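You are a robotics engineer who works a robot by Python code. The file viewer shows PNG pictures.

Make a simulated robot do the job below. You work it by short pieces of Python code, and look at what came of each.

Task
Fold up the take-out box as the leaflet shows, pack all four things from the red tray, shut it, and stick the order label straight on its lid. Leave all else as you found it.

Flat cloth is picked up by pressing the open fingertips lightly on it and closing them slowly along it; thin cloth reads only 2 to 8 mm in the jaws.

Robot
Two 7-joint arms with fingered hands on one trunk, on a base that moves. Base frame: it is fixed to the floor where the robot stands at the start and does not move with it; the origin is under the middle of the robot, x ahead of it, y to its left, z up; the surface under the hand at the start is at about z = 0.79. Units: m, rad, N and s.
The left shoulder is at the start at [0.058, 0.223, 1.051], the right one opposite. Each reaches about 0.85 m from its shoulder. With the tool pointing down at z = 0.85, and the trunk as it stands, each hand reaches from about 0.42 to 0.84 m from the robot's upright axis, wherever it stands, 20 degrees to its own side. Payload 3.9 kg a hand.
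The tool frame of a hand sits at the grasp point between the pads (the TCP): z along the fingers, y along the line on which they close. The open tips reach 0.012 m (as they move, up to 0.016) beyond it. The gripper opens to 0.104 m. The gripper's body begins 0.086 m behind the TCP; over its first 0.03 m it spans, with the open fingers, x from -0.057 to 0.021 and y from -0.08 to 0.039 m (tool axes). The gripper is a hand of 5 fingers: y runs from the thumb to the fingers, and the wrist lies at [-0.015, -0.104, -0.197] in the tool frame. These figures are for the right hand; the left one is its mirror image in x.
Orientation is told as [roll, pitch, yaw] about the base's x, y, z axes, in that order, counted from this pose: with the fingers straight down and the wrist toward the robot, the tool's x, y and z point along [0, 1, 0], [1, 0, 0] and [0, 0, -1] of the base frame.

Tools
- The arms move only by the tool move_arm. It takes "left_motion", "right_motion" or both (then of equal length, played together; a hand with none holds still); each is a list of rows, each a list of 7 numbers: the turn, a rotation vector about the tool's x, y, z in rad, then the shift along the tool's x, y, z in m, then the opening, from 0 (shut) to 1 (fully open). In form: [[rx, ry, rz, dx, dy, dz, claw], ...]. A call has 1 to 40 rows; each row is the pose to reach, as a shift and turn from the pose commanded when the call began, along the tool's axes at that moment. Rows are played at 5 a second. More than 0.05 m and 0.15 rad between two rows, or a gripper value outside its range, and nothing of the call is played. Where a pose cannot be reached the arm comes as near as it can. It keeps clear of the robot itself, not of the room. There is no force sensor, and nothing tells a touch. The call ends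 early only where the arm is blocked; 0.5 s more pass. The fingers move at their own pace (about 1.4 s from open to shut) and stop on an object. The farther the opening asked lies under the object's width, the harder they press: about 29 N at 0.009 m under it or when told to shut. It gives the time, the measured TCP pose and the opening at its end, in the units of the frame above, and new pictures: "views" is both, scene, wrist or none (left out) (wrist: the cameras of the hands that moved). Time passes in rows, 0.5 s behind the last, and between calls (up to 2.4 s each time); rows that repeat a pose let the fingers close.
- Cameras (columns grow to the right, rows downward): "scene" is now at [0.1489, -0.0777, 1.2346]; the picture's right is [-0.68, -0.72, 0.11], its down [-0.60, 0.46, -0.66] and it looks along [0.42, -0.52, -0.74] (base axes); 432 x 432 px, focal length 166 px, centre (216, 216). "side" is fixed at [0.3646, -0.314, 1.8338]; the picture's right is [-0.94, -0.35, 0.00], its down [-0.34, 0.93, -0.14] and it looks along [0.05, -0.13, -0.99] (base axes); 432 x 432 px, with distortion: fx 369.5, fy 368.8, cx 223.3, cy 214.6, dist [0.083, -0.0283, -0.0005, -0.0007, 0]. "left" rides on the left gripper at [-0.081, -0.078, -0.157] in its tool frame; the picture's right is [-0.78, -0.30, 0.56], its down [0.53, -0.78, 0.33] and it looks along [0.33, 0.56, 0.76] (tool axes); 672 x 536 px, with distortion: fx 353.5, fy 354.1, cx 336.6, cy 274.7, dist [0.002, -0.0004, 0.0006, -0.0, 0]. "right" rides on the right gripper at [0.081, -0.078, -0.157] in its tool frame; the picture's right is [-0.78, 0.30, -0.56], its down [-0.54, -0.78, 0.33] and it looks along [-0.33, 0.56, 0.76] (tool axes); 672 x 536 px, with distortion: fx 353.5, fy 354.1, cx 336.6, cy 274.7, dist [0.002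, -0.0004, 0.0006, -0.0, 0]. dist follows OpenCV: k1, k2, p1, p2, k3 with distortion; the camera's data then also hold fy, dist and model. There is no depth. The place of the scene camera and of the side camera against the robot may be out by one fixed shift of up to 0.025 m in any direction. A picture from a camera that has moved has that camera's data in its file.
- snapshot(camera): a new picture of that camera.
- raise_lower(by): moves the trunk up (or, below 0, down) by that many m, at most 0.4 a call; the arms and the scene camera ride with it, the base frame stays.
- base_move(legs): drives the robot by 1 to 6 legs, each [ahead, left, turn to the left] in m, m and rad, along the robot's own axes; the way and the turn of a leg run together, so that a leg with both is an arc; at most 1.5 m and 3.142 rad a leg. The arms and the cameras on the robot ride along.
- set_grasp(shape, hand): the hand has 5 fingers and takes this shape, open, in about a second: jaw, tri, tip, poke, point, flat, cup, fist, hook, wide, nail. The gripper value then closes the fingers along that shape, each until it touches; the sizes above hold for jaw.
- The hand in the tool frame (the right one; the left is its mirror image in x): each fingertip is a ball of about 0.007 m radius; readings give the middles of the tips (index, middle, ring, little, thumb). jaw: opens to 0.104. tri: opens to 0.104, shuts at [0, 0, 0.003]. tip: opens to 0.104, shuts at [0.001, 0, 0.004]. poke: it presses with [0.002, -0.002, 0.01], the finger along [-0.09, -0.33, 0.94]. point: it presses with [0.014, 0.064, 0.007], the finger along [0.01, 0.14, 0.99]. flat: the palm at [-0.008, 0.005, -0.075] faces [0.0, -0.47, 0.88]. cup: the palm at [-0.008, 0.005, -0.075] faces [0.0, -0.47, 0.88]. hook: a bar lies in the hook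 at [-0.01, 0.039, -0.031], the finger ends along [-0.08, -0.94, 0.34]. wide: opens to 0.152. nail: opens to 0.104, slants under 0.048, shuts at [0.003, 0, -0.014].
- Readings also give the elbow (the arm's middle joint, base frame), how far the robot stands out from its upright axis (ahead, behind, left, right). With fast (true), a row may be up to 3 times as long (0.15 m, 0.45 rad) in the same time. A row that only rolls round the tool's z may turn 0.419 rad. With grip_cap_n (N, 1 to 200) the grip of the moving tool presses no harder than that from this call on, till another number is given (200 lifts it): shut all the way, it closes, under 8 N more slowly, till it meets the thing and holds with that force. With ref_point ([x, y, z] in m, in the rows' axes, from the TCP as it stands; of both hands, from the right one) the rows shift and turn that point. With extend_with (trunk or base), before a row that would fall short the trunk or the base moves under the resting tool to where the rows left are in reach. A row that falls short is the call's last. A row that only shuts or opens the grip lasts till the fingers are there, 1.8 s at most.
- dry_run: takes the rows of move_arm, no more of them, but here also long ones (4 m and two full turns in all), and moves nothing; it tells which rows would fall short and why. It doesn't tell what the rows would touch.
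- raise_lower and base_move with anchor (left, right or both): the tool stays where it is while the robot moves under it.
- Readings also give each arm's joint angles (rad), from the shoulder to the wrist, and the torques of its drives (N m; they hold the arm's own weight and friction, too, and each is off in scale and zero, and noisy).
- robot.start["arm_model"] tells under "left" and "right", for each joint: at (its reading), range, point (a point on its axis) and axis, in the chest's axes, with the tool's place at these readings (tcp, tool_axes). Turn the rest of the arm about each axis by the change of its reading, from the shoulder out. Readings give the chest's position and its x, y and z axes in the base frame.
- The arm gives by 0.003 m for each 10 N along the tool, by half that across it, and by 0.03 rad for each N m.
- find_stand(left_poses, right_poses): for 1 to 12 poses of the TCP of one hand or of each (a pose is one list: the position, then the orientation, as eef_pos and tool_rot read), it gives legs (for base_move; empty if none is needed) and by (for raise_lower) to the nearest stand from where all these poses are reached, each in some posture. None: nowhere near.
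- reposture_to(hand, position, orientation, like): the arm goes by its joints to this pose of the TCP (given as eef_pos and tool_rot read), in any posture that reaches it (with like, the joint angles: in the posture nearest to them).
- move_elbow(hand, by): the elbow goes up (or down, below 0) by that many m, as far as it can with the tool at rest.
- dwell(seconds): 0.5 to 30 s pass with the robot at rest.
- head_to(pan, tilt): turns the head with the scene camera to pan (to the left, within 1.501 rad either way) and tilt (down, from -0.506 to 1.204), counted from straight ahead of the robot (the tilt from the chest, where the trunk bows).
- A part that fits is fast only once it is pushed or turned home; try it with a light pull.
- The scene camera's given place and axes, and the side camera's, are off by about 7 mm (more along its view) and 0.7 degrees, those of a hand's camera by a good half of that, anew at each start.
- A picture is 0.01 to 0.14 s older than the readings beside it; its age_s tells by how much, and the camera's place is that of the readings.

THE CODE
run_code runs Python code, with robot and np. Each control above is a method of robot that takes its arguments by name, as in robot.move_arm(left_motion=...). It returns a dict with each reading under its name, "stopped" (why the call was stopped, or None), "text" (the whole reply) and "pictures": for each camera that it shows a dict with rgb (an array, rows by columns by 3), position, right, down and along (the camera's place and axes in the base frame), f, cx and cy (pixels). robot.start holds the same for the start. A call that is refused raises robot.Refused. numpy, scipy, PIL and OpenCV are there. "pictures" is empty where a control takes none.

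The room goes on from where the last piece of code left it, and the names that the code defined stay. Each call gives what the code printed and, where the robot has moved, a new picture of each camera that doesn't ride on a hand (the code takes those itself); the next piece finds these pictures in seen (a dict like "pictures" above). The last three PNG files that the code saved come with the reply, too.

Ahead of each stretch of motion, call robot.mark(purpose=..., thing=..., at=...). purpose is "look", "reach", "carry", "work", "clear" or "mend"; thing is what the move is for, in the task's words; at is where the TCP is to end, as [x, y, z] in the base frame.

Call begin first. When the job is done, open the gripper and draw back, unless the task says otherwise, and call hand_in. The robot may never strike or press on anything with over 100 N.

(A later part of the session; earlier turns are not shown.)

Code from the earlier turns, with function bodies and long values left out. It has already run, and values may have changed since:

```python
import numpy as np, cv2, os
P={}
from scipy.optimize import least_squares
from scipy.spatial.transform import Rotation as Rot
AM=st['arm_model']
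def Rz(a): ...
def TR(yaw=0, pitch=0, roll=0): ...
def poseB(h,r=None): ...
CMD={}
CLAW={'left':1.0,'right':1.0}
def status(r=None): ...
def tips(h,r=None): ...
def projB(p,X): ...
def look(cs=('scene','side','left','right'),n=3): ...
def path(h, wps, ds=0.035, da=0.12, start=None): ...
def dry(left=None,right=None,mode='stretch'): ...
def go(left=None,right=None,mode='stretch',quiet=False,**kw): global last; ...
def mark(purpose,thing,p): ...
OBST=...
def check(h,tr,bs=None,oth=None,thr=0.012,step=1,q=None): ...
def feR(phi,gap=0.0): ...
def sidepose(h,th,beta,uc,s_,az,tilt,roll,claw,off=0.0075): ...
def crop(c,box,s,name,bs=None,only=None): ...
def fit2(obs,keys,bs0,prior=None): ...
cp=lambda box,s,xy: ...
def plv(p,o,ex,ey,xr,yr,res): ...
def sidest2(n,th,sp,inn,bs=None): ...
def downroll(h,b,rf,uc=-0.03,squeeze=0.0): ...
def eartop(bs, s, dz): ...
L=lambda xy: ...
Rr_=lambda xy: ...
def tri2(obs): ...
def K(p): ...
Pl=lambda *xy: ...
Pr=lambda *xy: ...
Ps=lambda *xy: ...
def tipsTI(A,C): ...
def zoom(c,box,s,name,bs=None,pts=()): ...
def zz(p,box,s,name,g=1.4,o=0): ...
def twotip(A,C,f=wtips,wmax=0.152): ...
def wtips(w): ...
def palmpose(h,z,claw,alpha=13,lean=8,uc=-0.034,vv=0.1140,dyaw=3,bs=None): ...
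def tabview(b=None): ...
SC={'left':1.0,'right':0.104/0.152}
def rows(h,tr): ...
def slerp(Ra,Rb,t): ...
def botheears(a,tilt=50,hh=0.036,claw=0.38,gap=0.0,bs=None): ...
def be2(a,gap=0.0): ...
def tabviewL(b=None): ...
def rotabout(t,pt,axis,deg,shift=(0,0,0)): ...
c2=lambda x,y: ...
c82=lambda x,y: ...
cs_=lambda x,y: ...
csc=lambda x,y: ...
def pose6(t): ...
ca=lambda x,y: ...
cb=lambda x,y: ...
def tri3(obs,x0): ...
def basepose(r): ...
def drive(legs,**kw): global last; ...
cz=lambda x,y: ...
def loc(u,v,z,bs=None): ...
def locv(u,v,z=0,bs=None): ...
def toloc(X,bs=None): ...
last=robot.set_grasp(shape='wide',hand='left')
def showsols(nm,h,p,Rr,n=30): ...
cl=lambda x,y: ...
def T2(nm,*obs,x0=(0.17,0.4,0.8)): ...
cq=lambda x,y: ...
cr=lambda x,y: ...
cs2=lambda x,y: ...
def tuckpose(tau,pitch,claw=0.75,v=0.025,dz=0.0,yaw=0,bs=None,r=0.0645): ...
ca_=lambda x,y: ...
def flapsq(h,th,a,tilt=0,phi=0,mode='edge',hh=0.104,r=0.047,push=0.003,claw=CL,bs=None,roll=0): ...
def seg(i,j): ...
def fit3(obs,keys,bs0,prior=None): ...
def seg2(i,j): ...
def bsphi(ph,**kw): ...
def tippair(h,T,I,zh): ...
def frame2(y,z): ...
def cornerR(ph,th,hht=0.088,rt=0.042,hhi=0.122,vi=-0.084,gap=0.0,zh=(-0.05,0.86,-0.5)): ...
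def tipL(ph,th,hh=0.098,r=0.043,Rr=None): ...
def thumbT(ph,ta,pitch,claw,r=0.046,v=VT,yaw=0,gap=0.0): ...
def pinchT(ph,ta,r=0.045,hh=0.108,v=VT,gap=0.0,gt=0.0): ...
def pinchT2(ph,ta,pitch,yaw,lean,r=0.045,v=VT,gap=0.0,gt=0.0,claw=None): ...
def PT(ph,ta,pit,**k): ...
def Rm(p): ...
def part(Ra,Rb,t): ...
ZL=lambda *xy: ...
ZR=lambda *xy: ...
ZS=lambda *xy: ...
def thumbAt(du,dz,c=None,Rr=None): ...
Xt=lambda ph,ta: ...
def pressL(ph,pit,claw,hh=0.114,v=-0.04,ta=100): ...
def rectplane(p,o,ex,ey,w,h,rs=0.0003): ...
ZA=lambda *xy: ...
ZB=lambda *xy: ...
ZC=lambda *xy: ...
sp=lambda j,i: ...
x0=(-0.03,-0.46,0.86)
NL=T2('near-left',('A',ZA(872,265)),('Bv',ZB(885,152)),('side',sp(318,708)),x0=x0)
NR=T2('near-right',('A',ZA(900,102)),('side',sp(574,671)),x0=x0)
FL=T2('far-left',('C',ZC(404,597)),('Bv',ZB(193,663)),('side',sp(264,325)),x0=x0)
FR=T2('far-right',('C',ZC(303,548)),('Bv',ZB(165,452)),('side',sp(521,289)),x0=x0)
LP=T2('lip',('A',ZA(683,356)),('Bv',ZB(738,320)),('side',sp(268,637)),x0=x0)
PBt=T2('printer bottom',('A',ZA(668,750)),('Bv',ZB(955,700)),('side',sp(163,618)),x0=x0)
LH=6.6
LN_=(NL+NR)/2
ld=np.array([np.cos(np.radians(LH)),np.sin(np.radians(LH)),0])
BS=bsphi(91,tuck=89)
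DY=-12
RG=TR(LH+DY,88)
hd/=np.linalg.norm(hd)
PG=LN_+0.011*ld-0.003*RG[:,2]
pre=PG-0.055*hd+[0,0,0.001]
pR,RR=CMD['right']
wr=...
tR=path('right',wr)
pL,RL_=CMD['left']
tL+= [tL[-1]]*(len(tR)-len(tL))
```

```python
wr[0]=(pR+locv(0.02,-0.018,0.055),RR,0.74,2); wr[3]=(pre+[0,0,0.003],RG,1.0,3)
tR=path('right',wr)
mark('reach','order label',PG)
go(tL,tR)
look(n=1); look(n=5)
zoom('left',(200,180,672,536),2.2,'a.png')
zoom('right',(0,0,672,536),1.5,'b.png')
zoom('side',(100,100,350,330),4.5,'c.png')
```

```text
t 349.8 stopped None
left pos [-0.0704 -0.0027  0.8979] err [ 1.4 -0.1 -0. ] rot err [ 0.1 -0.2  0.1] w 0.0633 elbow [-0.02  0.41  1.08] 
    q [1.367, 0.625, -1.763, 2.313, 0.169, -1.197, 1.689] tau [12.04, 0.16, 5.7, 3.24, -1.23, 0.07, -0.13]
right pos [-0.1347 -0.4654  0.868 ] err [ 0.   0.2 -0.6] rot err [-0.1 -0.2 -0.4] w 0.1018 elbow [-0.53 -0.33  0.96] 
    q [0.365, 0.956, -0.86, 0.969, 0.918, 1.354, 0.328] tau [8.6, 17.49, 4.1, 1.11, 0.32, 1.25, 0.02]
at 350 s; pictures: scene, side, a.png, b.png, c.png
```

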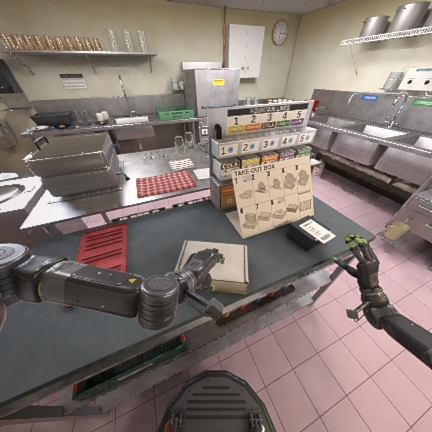

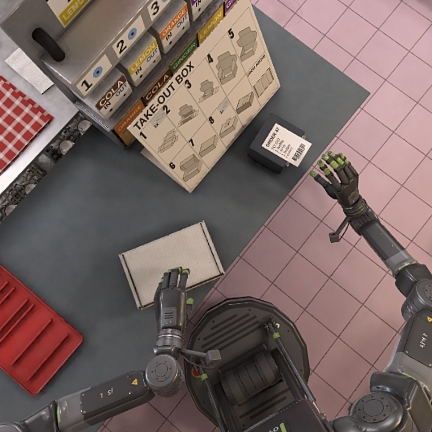

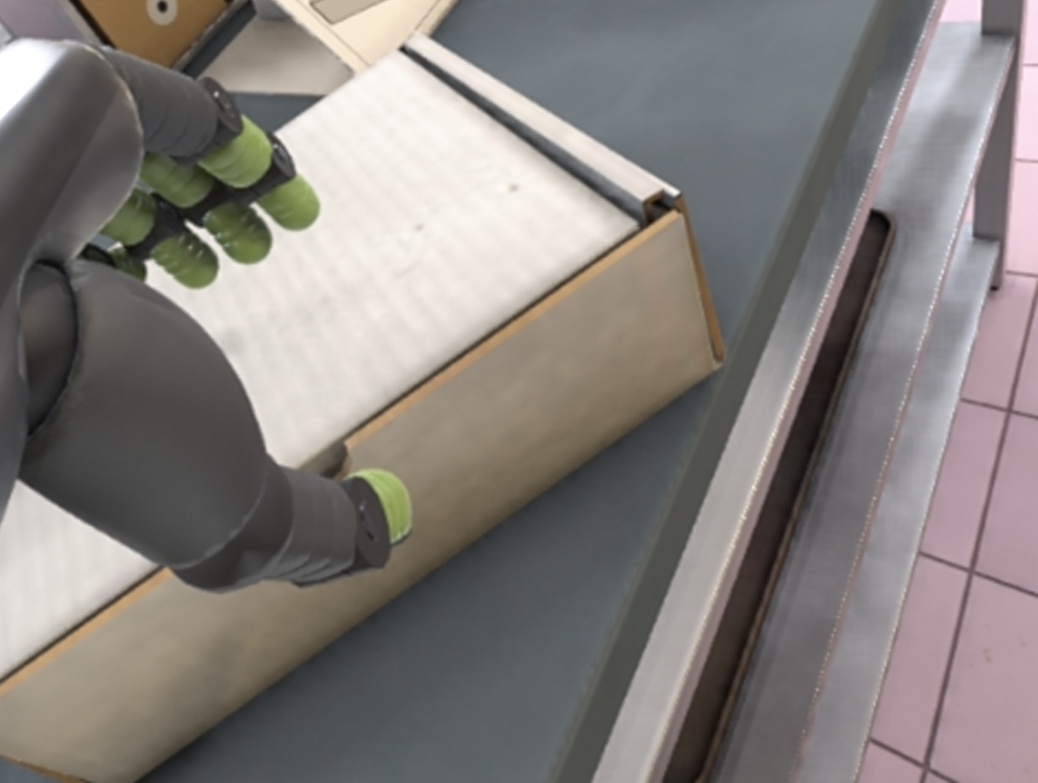

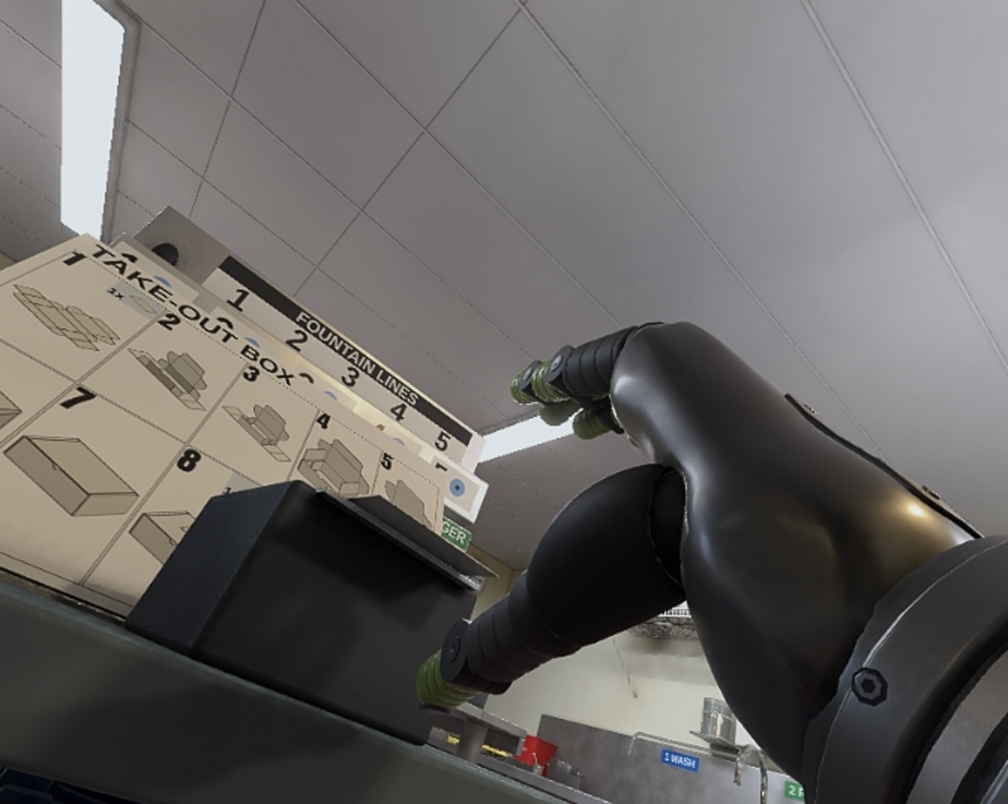

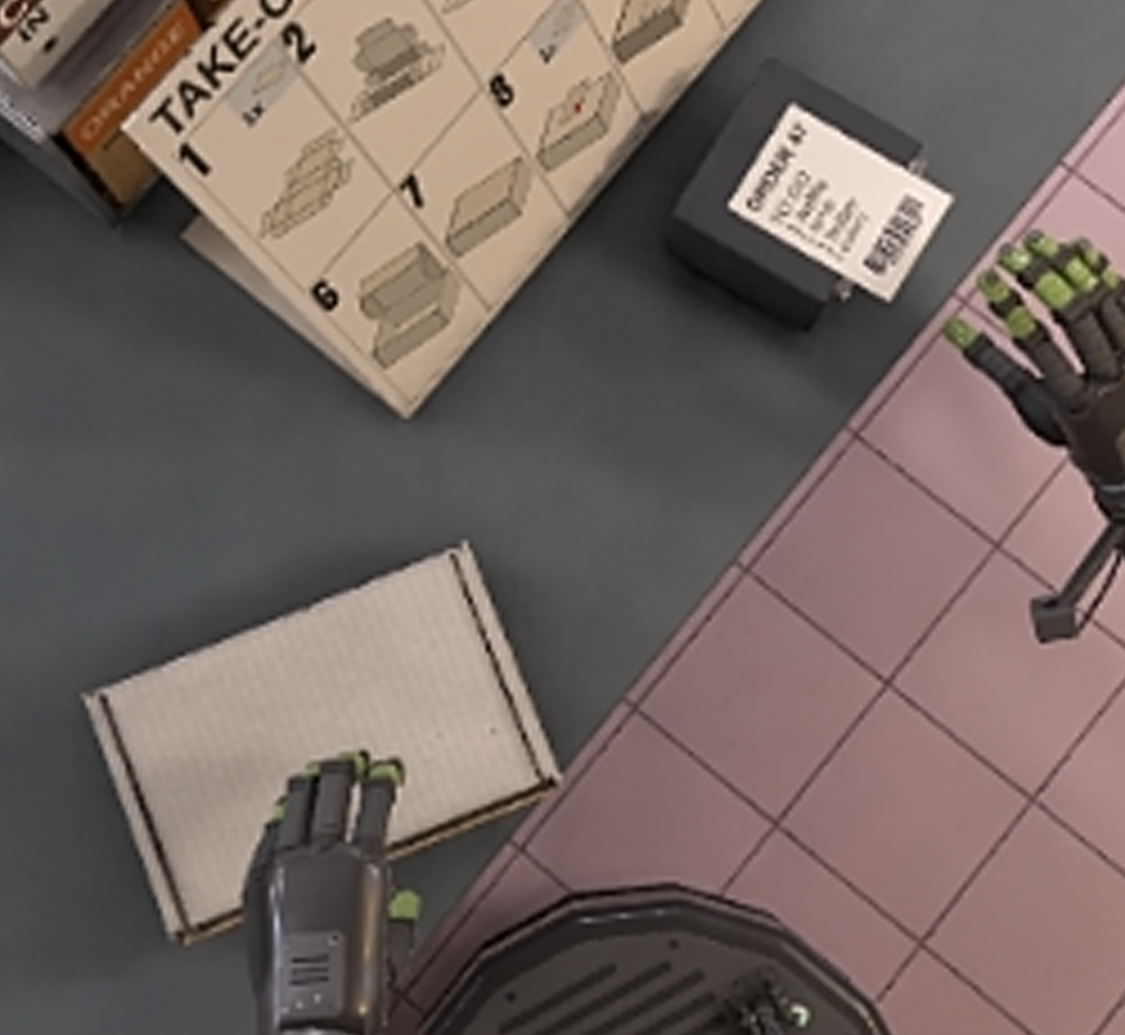

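```python
zoom('right',(190,300,350,420),6,'a.png',pts=())
print(projB(P['right'],NL),projB(P['right'],NR),projB(P['right'],LP))
print([ (np.array(p)-[190,300]+0.5)*6 for p in (projB(P['right'],NL)[0],projB(P['right'],NR)[0],projB(P['right'],LP)[0],projB(P['right'],PBt)[0])])
```

```text
[[251.88591019 326.24546104]] [[333.18239479 383.06953235]] [[215.86565673 322.37744816]]
[array([374.31546114, 160.47276625]), array([862.09436874, 501.41719408]), array([158.1939404 , 137.26468895]), array([-381.1415625 ,  780.92914967])]
at 350 s; pictures: a.png
```

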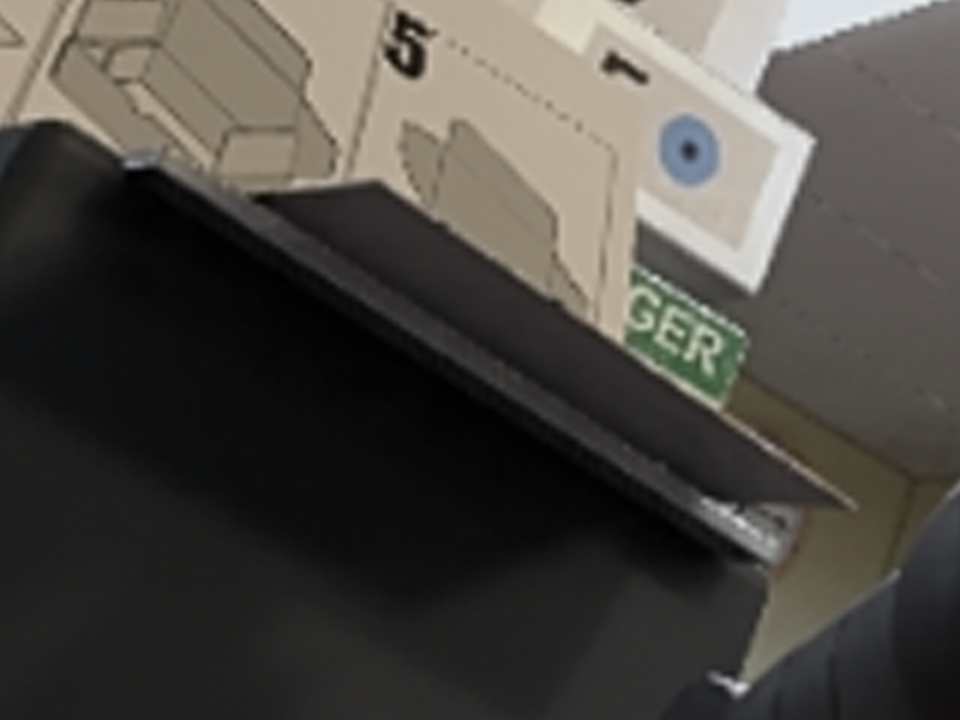

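```python
ZR=lambda *xy:cp(np.array([190,300]),6,xy)
NL=T2('near-left',('A',ZA(872,265)),('Bv',ZB(885,152)),('side',sp(318,708)),('right',ZR(381,181)),x0=x0)
NR=T2('near-right',('A',ZA(900,102)),('side',sp(574,671)),('right',ZR(857,510)),x0=x0)
LP=T2('lip',('A',ZA(683,356)),('Bv',ZB(738,320)),('side',sp(268,637)),('right',ZR(158,156)),x0=x0)
last=robot.set_grasp(shape='tri',hand='right'); SC['right']=1; CLAW['right']=1
status(); print(last['right_fingertips'])
look(cs=('right','side'),n=1); look(cs=('right','side'),n=3)
zoom('right',(0,0,672,536),1.5,'b.png')
zoom('side',(240,100,390,250),6,'c.png')
```

```text
near-left [-0.0929 -0.4358  0.865 ] [-0.3  0.8  0.1 -0.3  0.4 -0.3  0.2 -0.2]
near-right [-0.0823 -0.511   0.8653] [-0.3  0.7  0.3  0.2  0.5 -0.3]
lip [-0.0705 -0.4207  0.863 ] [ 0.3  0.7 -0.1  0.5 -0.1 -0.3  0.6 -0.4]
t 350.7 stopped None
left pos [-0.0704 -0.0028  0.8978] err [ 1.4 -0.2 -0.1] rot err [ 0.1 -0.1 -0.1] w 0.0633 elbow [-0.02  0.41  1.08] 
    q [1.367, 0.625, -1.763, 2.313, 0.169, -1.197, 1.689] tau [12.41, -0.6, 5.78, 3.11, -1.19, 0.01, -0.13]
right pos [-0.1347 -0.4657  0.8681] err [-0.  -0.  -0.5] rot err [-0.1 -0.3 -0.3] w 0.1024 elbow [-0.53 -0.33  0.96] 
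    q [0.365, 0.956, -0.86, 0.969, 0.918, 1.354, 0.328] tau [8.82, 16.88, 3.95, 1.12, 0.33, 1.24, 0.01]
[[0.0094, 0.059, 0.0037], [-0.0094, 0.0586, 0.0037], [-0.0259, -0.0067, -0.0523], [-0.0373, -0.0091, -0.0568], [0.0004, -0.0587, 0.0023]]
at 351 s; pictures: scene, side, b.png, c.png
```

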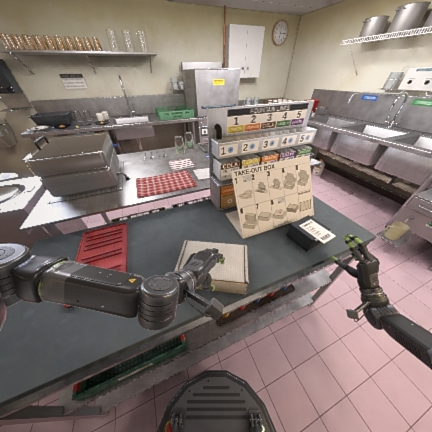

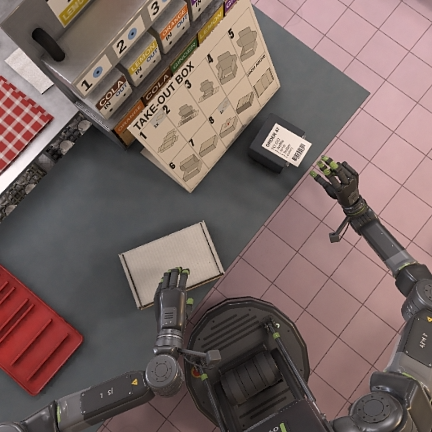

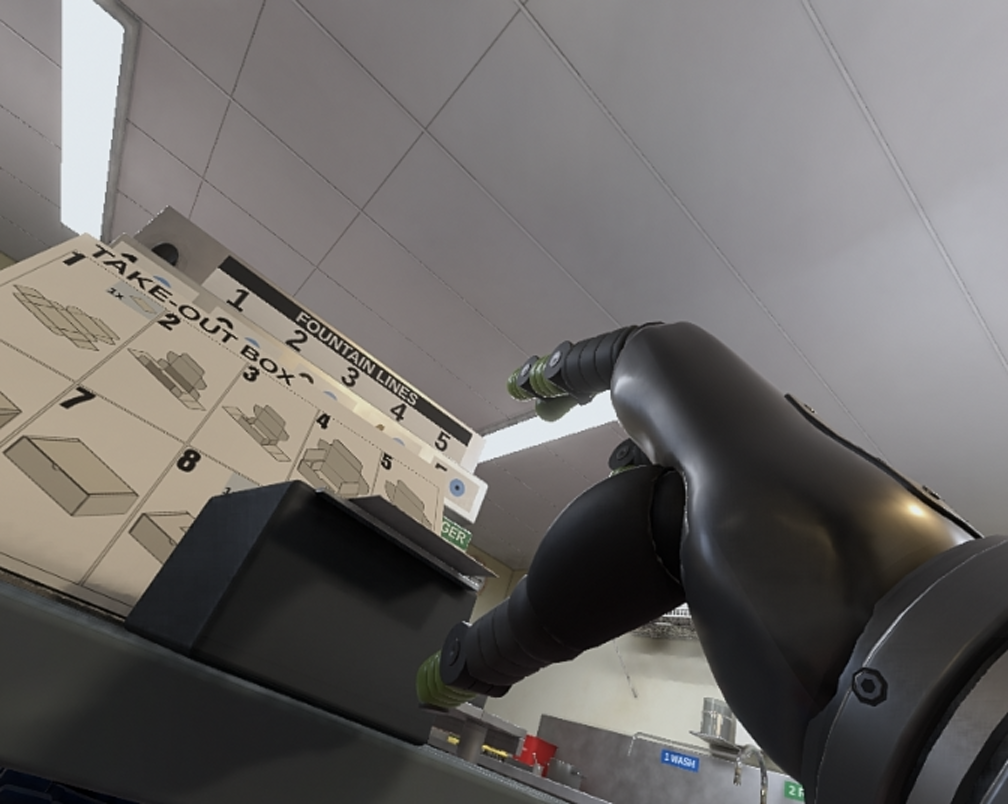

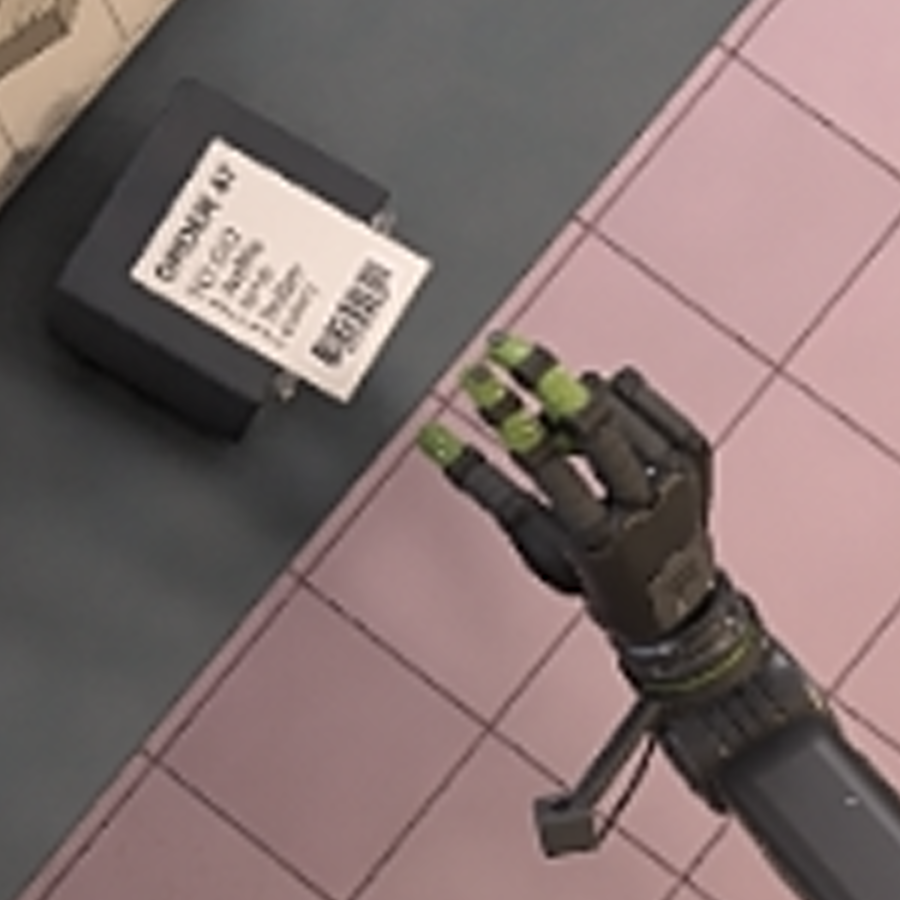

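```python
LN_=(NL+NR)/2; LH=np.degrees(np.arctan2(*(FL+FR-NL-NR)[1::-1])); print(LH,np.degrees(np.arctan2((NR-NL)[0],-(NR-NL)[1])))
LH=7.3; ld=np.array([np.cos(np.radians(LH)),np.sin(np.radians(LH)),0])
RG=TR(LH+DY,89); PG=LN_+0.0125*ld-0.003*RG[:,2]+[0,0,0.0005]
mark('reach','order label',PG)
tR=path('right',[(PG-0.028*hd,RG,0.62,2),(PG-0.008*hd,RG,0.4,2),(PG,RG,0.25,1)])
go(None,tR)
look(cs=('right','side'),n=1); look(cs=('right','side'),n=3)
zoom('right',(200,200,500,480),3.5,'b.png')
zoom('side',(240,100,360,220),8,'c.png')
print(np.round(tips('right'),4))
```

```text
7.09129830117203 8.041163484940926
t 353.0 stopped None
left pos [-0.0703 -0.0029  0.8977] err [ 1.6 -0.4 -0.2] rot err [ 0.1 -0.1 -0.1] w 0.0633 elbow [-0.02  0.41  1.08] 
    q [1.367, 0.625, -1.763, 2.311, 0.169, -1.197, 1.689] tau [12.35, 0.13, 5.75, 3.1, -1.21, 0.01, -0.13]
right pos [-0.0788 -0.4727  0.8644] err [-0.7 -1.2 -1.3] rot err [ 0.2 -0.1 -0.3] w 0.0255 elbow [-0.47 -0.31  0.95] 
    q [0.553, 0.792, -0.895, 0.71, 0.815, 1.349, 0.431] tau [11.12, 14.52, 3.78, 1.16, 0.46, 1.11, -0.01]
[[-0.0738 -0.4641  0.8841]
 [-0.0752 -0.4828  0.885 ]
 [-0.1365 -0.4932  0.8586]
 [-0.1435 -0.5041  0.8569]
 [-0.0768 -0.4732  0.8432]]
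at 353 s; pictures: scene, side, b.png, c.png
```

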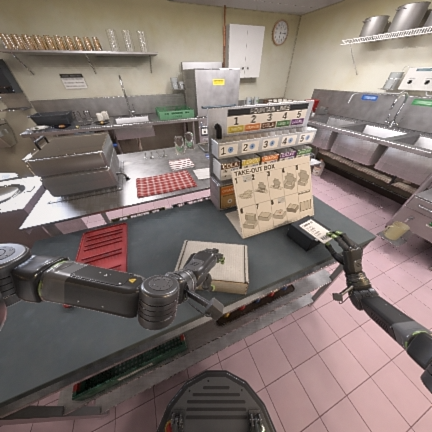

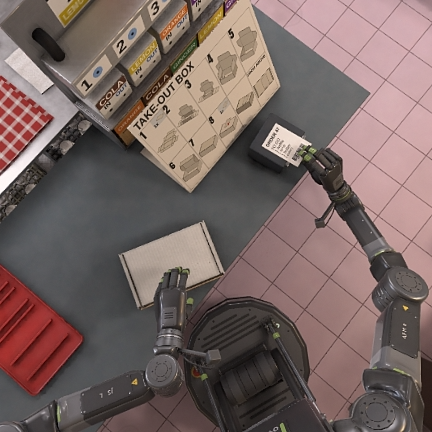

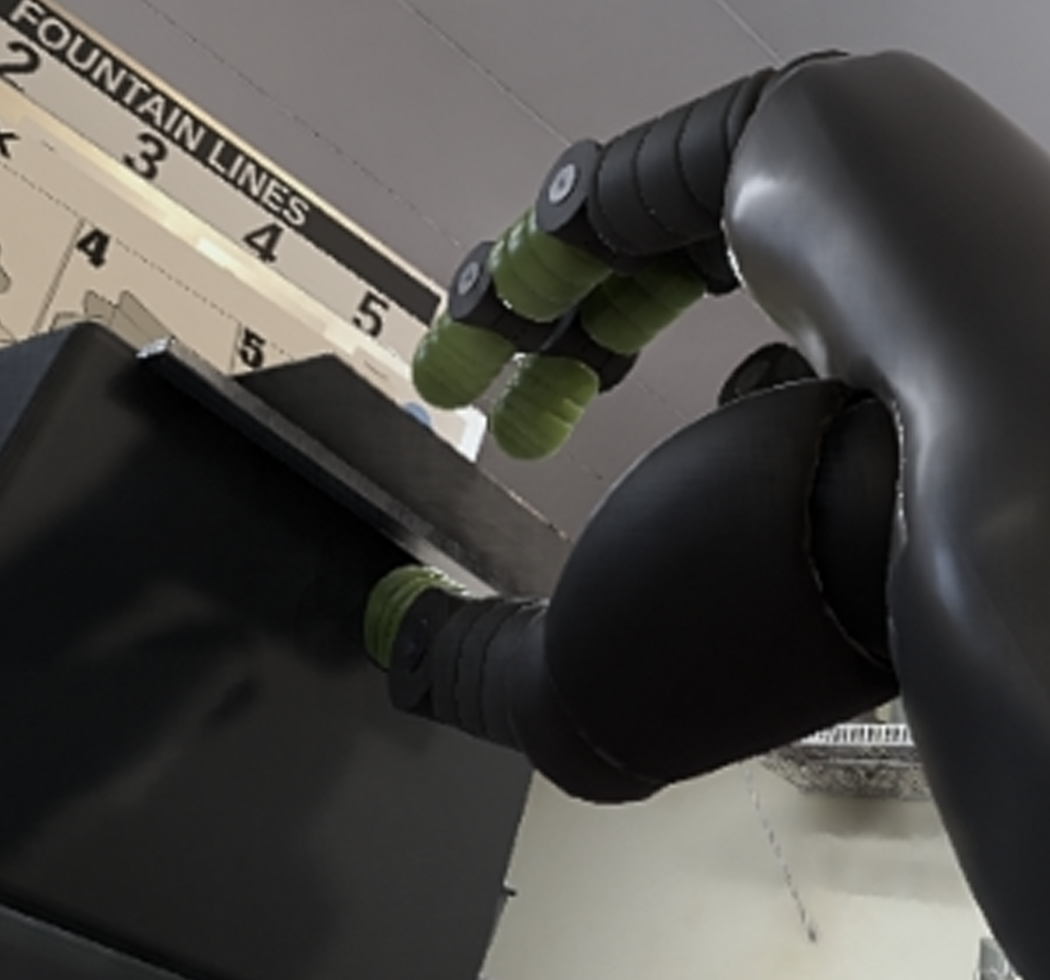

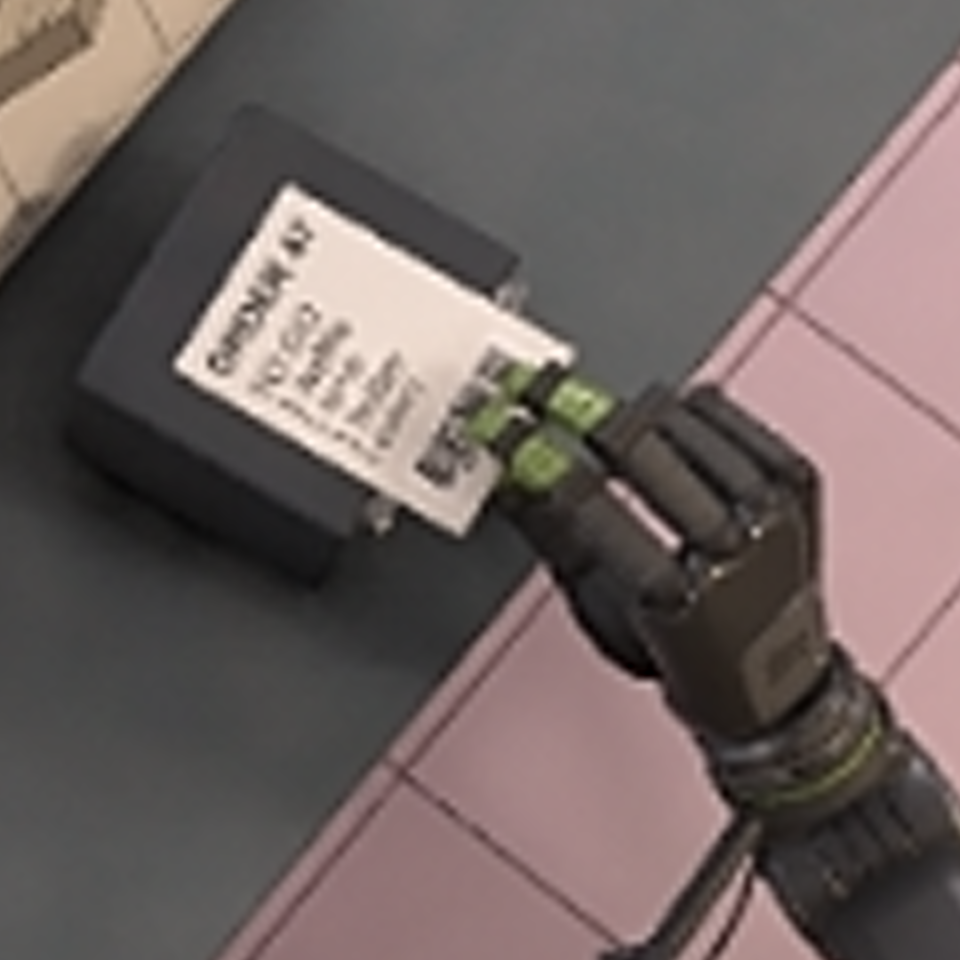

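```python
PG2=PG+[0.0005,0,0.001]
go(None,[(PG2,RG,0.12),(PG2,RG,0.0),(PG2,RG,0.0),(PG2,RG,0.0)],grip_cap_n=10)
look(cs=('right','side'),n=1); look(cs=('right','side'),n=3)
zoom('right',(200,200,500,480),3.5,'b.png')
zoom('side',(240,100,360,220),8,'c.png')
print(np.round(tips('right'),4),last['right_fingertips'])
```

```text
t 354.9 stopped None
left pos [-0.0702 -0.0028  0.8977] err [ 1.7 -0.2 -0.2] rot err [ 0.1 -0.1 -0.1] w 0.0633 elbow [-0.02  0.41  1.08] 
    q [1.367, 0.625, -1.763, 2.311, 0.169, -1.197, 1.689] tau [12.3, -0.44, 5.69, 3.07, -1.19, -0.01, -0.12]
right pos [-0.079  -0.4723  0.8669] err [-1.3 -0.7  0.2] rot err [ 0.2 -0.1 -0.3] w 0.0002 elbow [-0.47 -0.32  0.95] 
    q [0.553, 0.796, -0.894, 0.719, 0.817, 1.344, 0.428] tau [11.46, 13.4, 3.66, 0.96, 0.36, 1.13, 0.04]
[[-0.0748 -0.4648  0.8715]
 [-0.0756 -0.482   0.8716]
 [-0.1422 -0.4909  0.8613]
 [-0.1495 -0.5031  0.8612]
 [-0.0757 -0.4727  0.8613]] [[0.0078, 0.0046, 0.0034], [-0.0094, 0.0048, 0.0042], [-0.0241, -0.0065, -0.0612], [-0.0369, -0.0066, -0.0674], [-0.0002, -0.0055, 0.0034]]
at 355 s; pictures: scene, side, b.png, c.png
```

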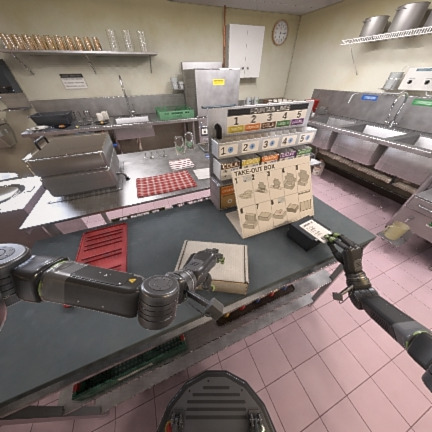

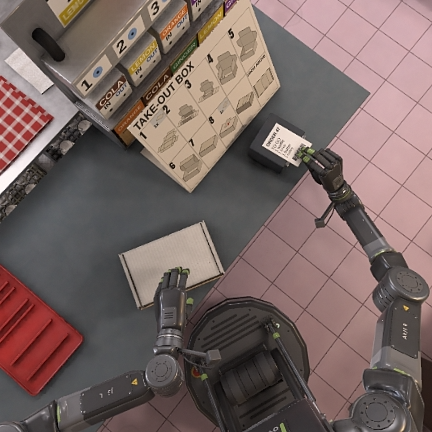

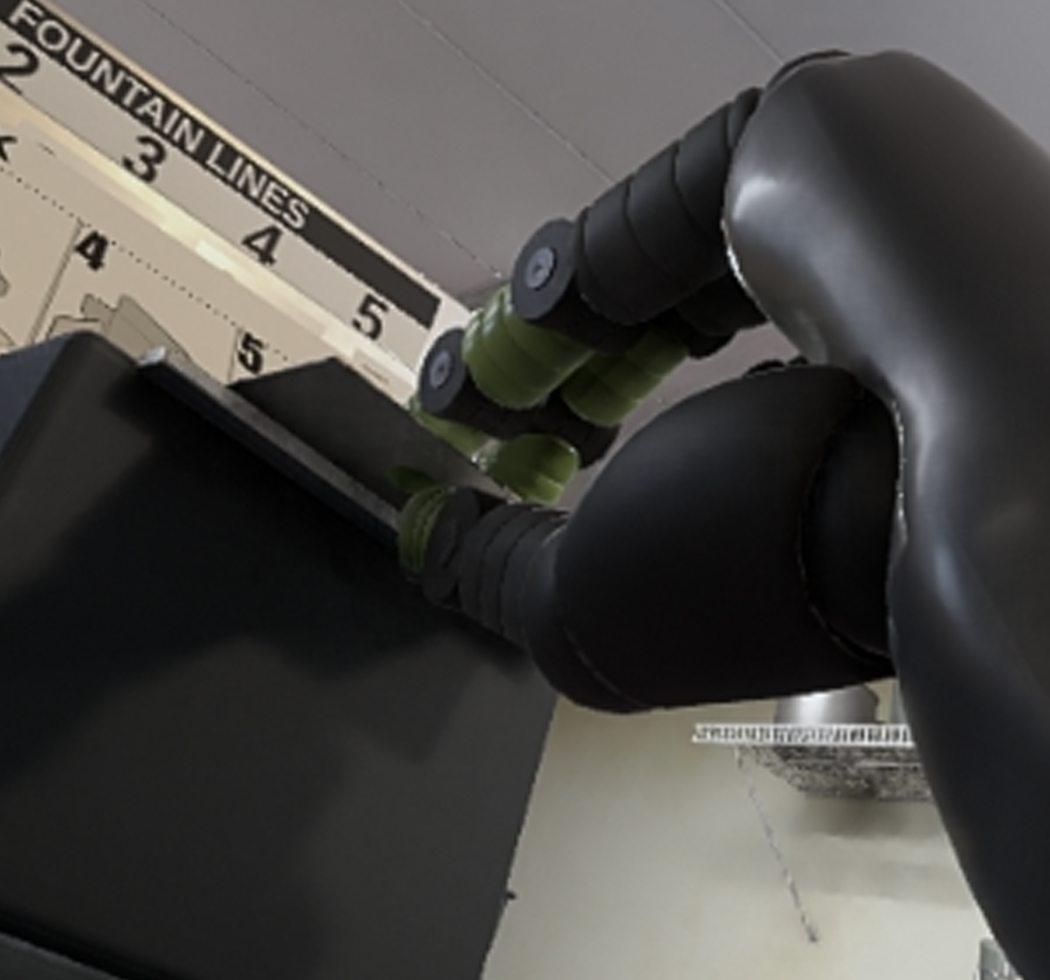

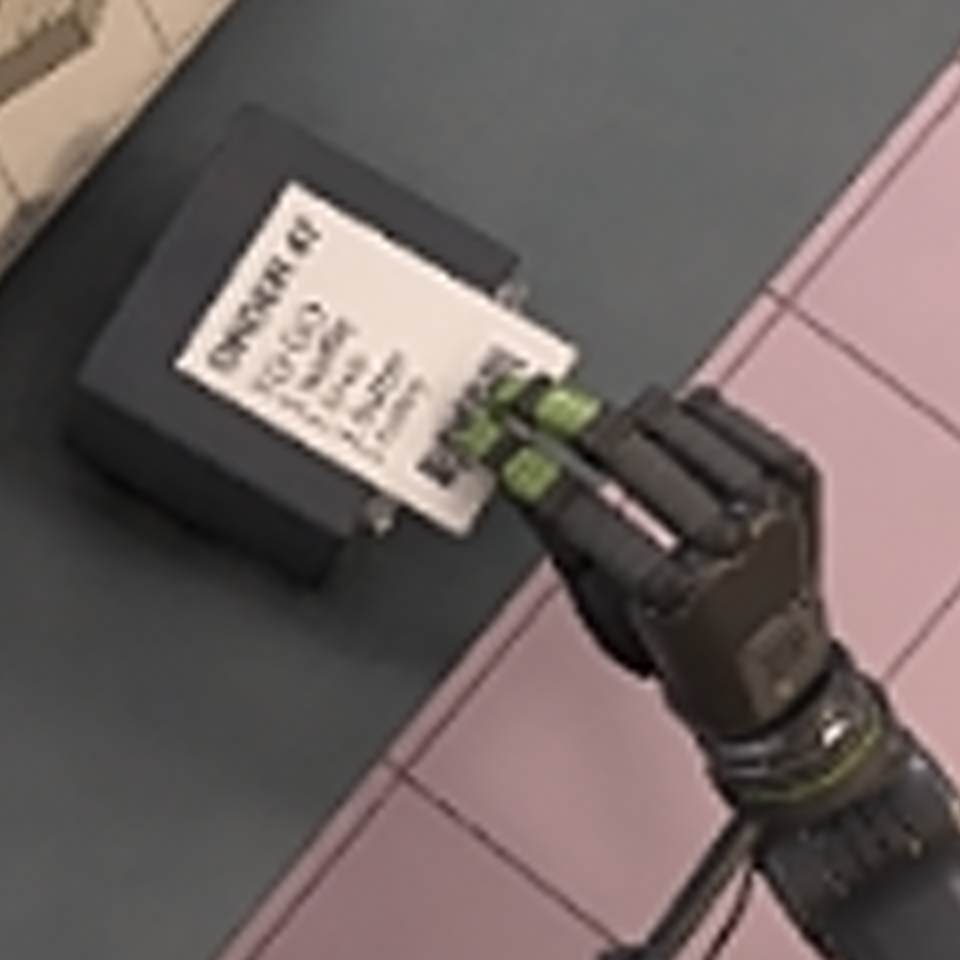

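```python
mark('carry','order label',loc(-0.04,-0.015,0.905))
go(None,path('right',[(PG2+[0,0,0.012],RG,0.0,2),(PG2+[-0.002,0.003,0.04],RG,0.0,3)]))
look(n=1); look(n=3)
zoom('right',(100,200,500,500),2.6,'b.png')
zoom('side',(240,100,360,220),8,'c.png')
zoom('scene',(270,190,380,290),8,'a.png')
print(last['right_fingertips'])
```

```text
t 356.4 stopped None
left pos [-0.0703 -0.0027  0.8978] err [ 1.5 -0.2 -0.1] rot err [ 0.1 -0.1 -0.1] w 0.0633 elbow [-0.02  0.41  1.08] 
    q [1.368, 0.625, -1.763, 2.313, 0.169, -1.197, 1.688] tau [12.28, 0.24, 5.71, 3.08, -1.2, -0.01, -0.13]
right pos [-0.0803 -0.4704  0.9065] err [-0.6 -1.8 -0.2] rot err [ 0.3  0.1 -0.2] w 0.0002 elbow [-0.49 -0.34  0.97] 
    q [0.517, 0.929, -0.892, 0.967, 0.908, 1.241, 0.342] tau [10.6, 15.31, 4.51, 1.18, 0.33, 1.23, -0.01]
[[0.0082, 0.0042, 0.0046], [-0.0094, 0.0048, 0.0042], [-0.0252, -0.0047, -0.0654], [-0.0375, -0.0043, -0.0705], [-0.0002, -0.0055, 0.0034]]
at 356 s; pictures: scene, side, b.png, c.png, a.png
```

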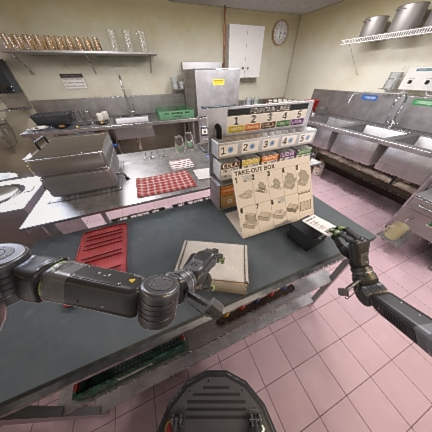

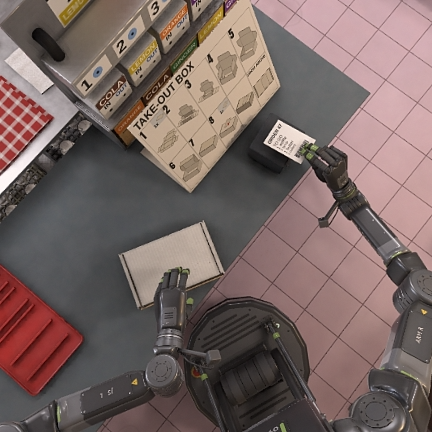

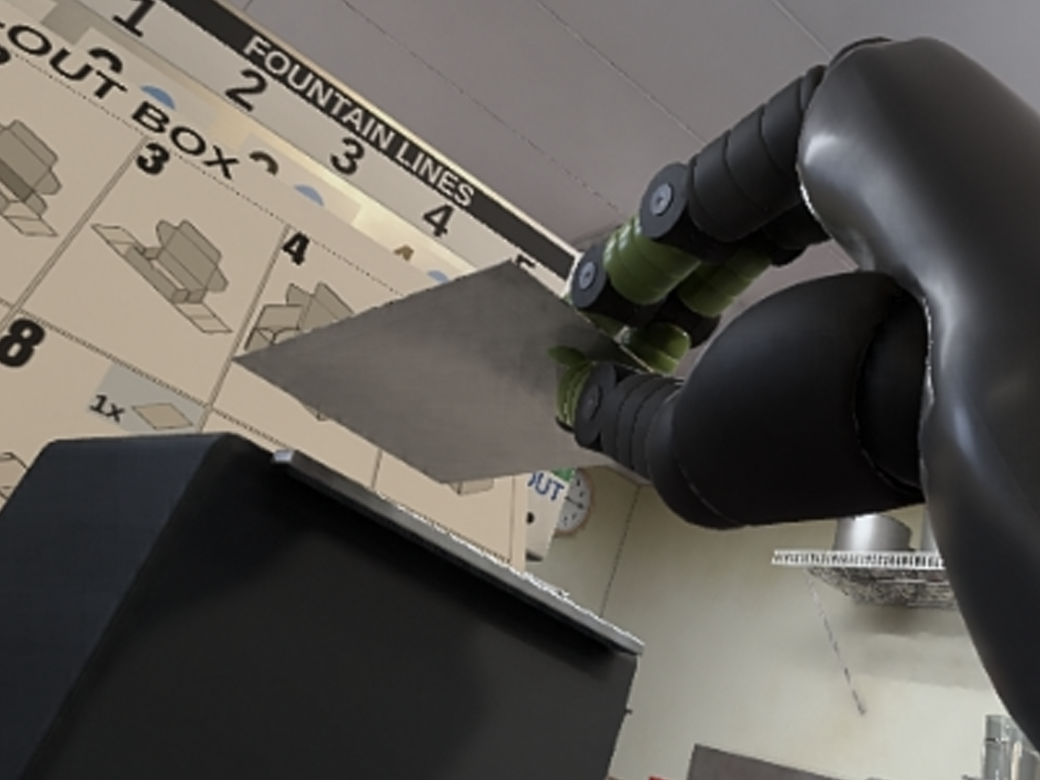

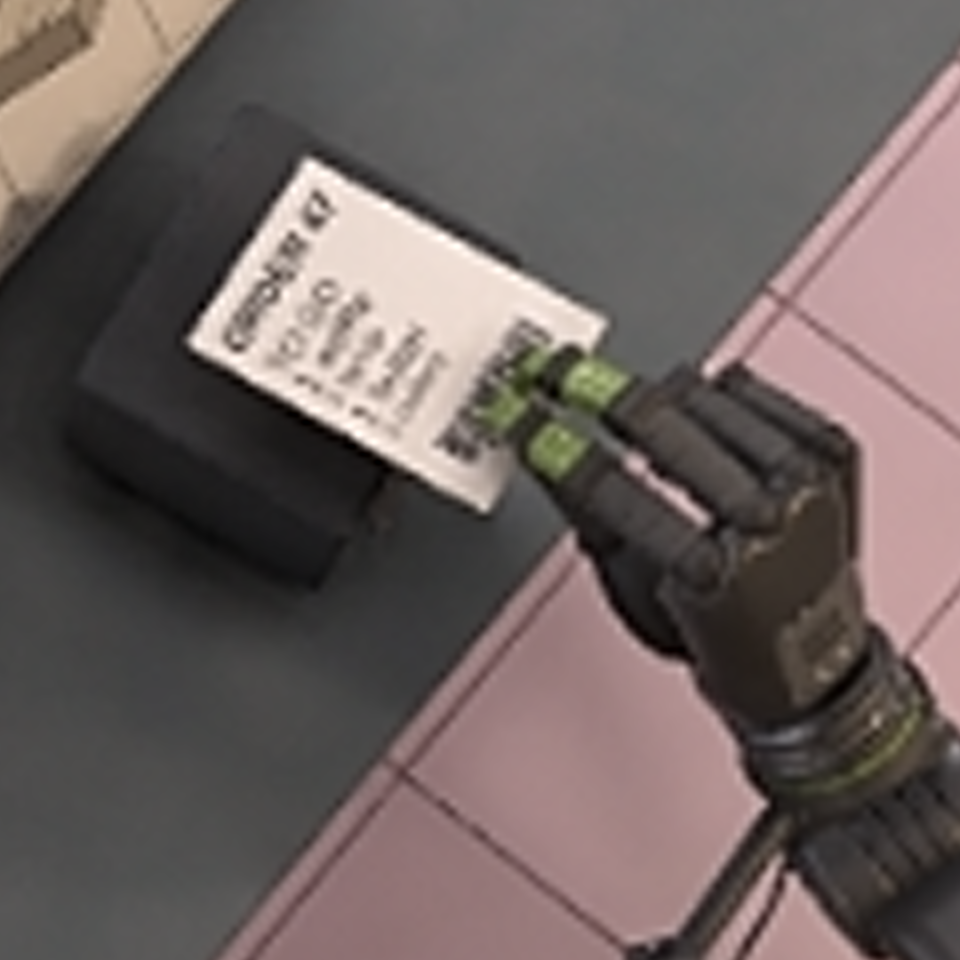

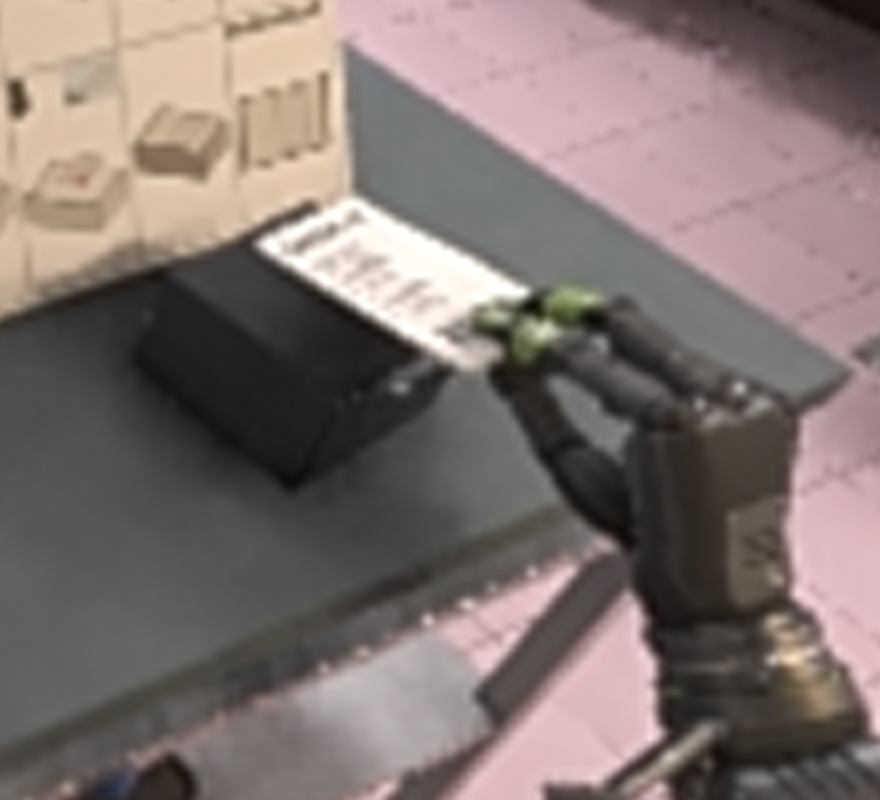

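```python
LL,LW=0.1153,0.0765
LC={'NL':(-LL/2,LW/2,0),'NR':(-LL/2,-LW/2,0),'FL':(LL/2,LW/2,0),'FR':(LL/2,-LW/2,0)}
def fitlab(obs,p0,R0_):
    def rs(x):
        Rr=R0_@Rot.from_rotvec(x[3:]).as_matrix()
        return np.concatenate([projB(P[c],p0+x[:3]+Rr@np.array(LC[k]))[0]-xy for c,k,xy in obs])
    s=least_squares(rs,np.zeros(6),x_scale=[0.001]*3+[0.01]*3); Rr=R0_@Rot.from_rotvec(s.x[3:]).as_matrix()
    print('label',np.round(p0+s.x[:3],4),'ypr',np.round(Rot.from_matrix(Rr).as_euler('ZYX',degrees=True),1),'res',np.round(s.fun,1)); return p0+s.x[:3],Rr
ZR=lambda *xy:cp(np.array([100,200]),2.6,xy); ZS=lambda *xy:cp(np.array([240,100]),8,xy)
lp,lR=fitlab([('right','FL',ZR(233,359)),('right','NL',ZR(510,259)),('right','FR',ZR(440,483)),('side','FL',ZS(187,342)),('side','FR',ZS(307,155)),('side','NR',ZS(610,325)),('side','NL',ZS(487,515))],np.array([-0.03,-0.465,0.905]),Rz(7))
pH,RH=poseB('right',last); LIH=(RH.T@(lp-pH),RH.T@lR); print(np.round(LIH[0],4),np.round(LIH[1],3))
zoom('side',(100,200,250,330),7,'c.png',BS); zoom('left',(200,180,672,536),2.2,'a.png',BS)
```

```text
label [-0.0337 -0.4658  0.9018] ypr [6.8 4.6 0.5] res [-1.4 -0.9 -0.3  0.1  0.7  0.6  0.7 -0.9  1.1 -0.8  1.  -0.8  1.  -0.6]
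[ 0.0085 -0.0038  0.0461] [[ 0.202  0.979  0.013]
 [-0.063  0.     0.998]
 [ 0.977 -0.203  0.062]]
at 356 s; pictures: c.png, a.png
```

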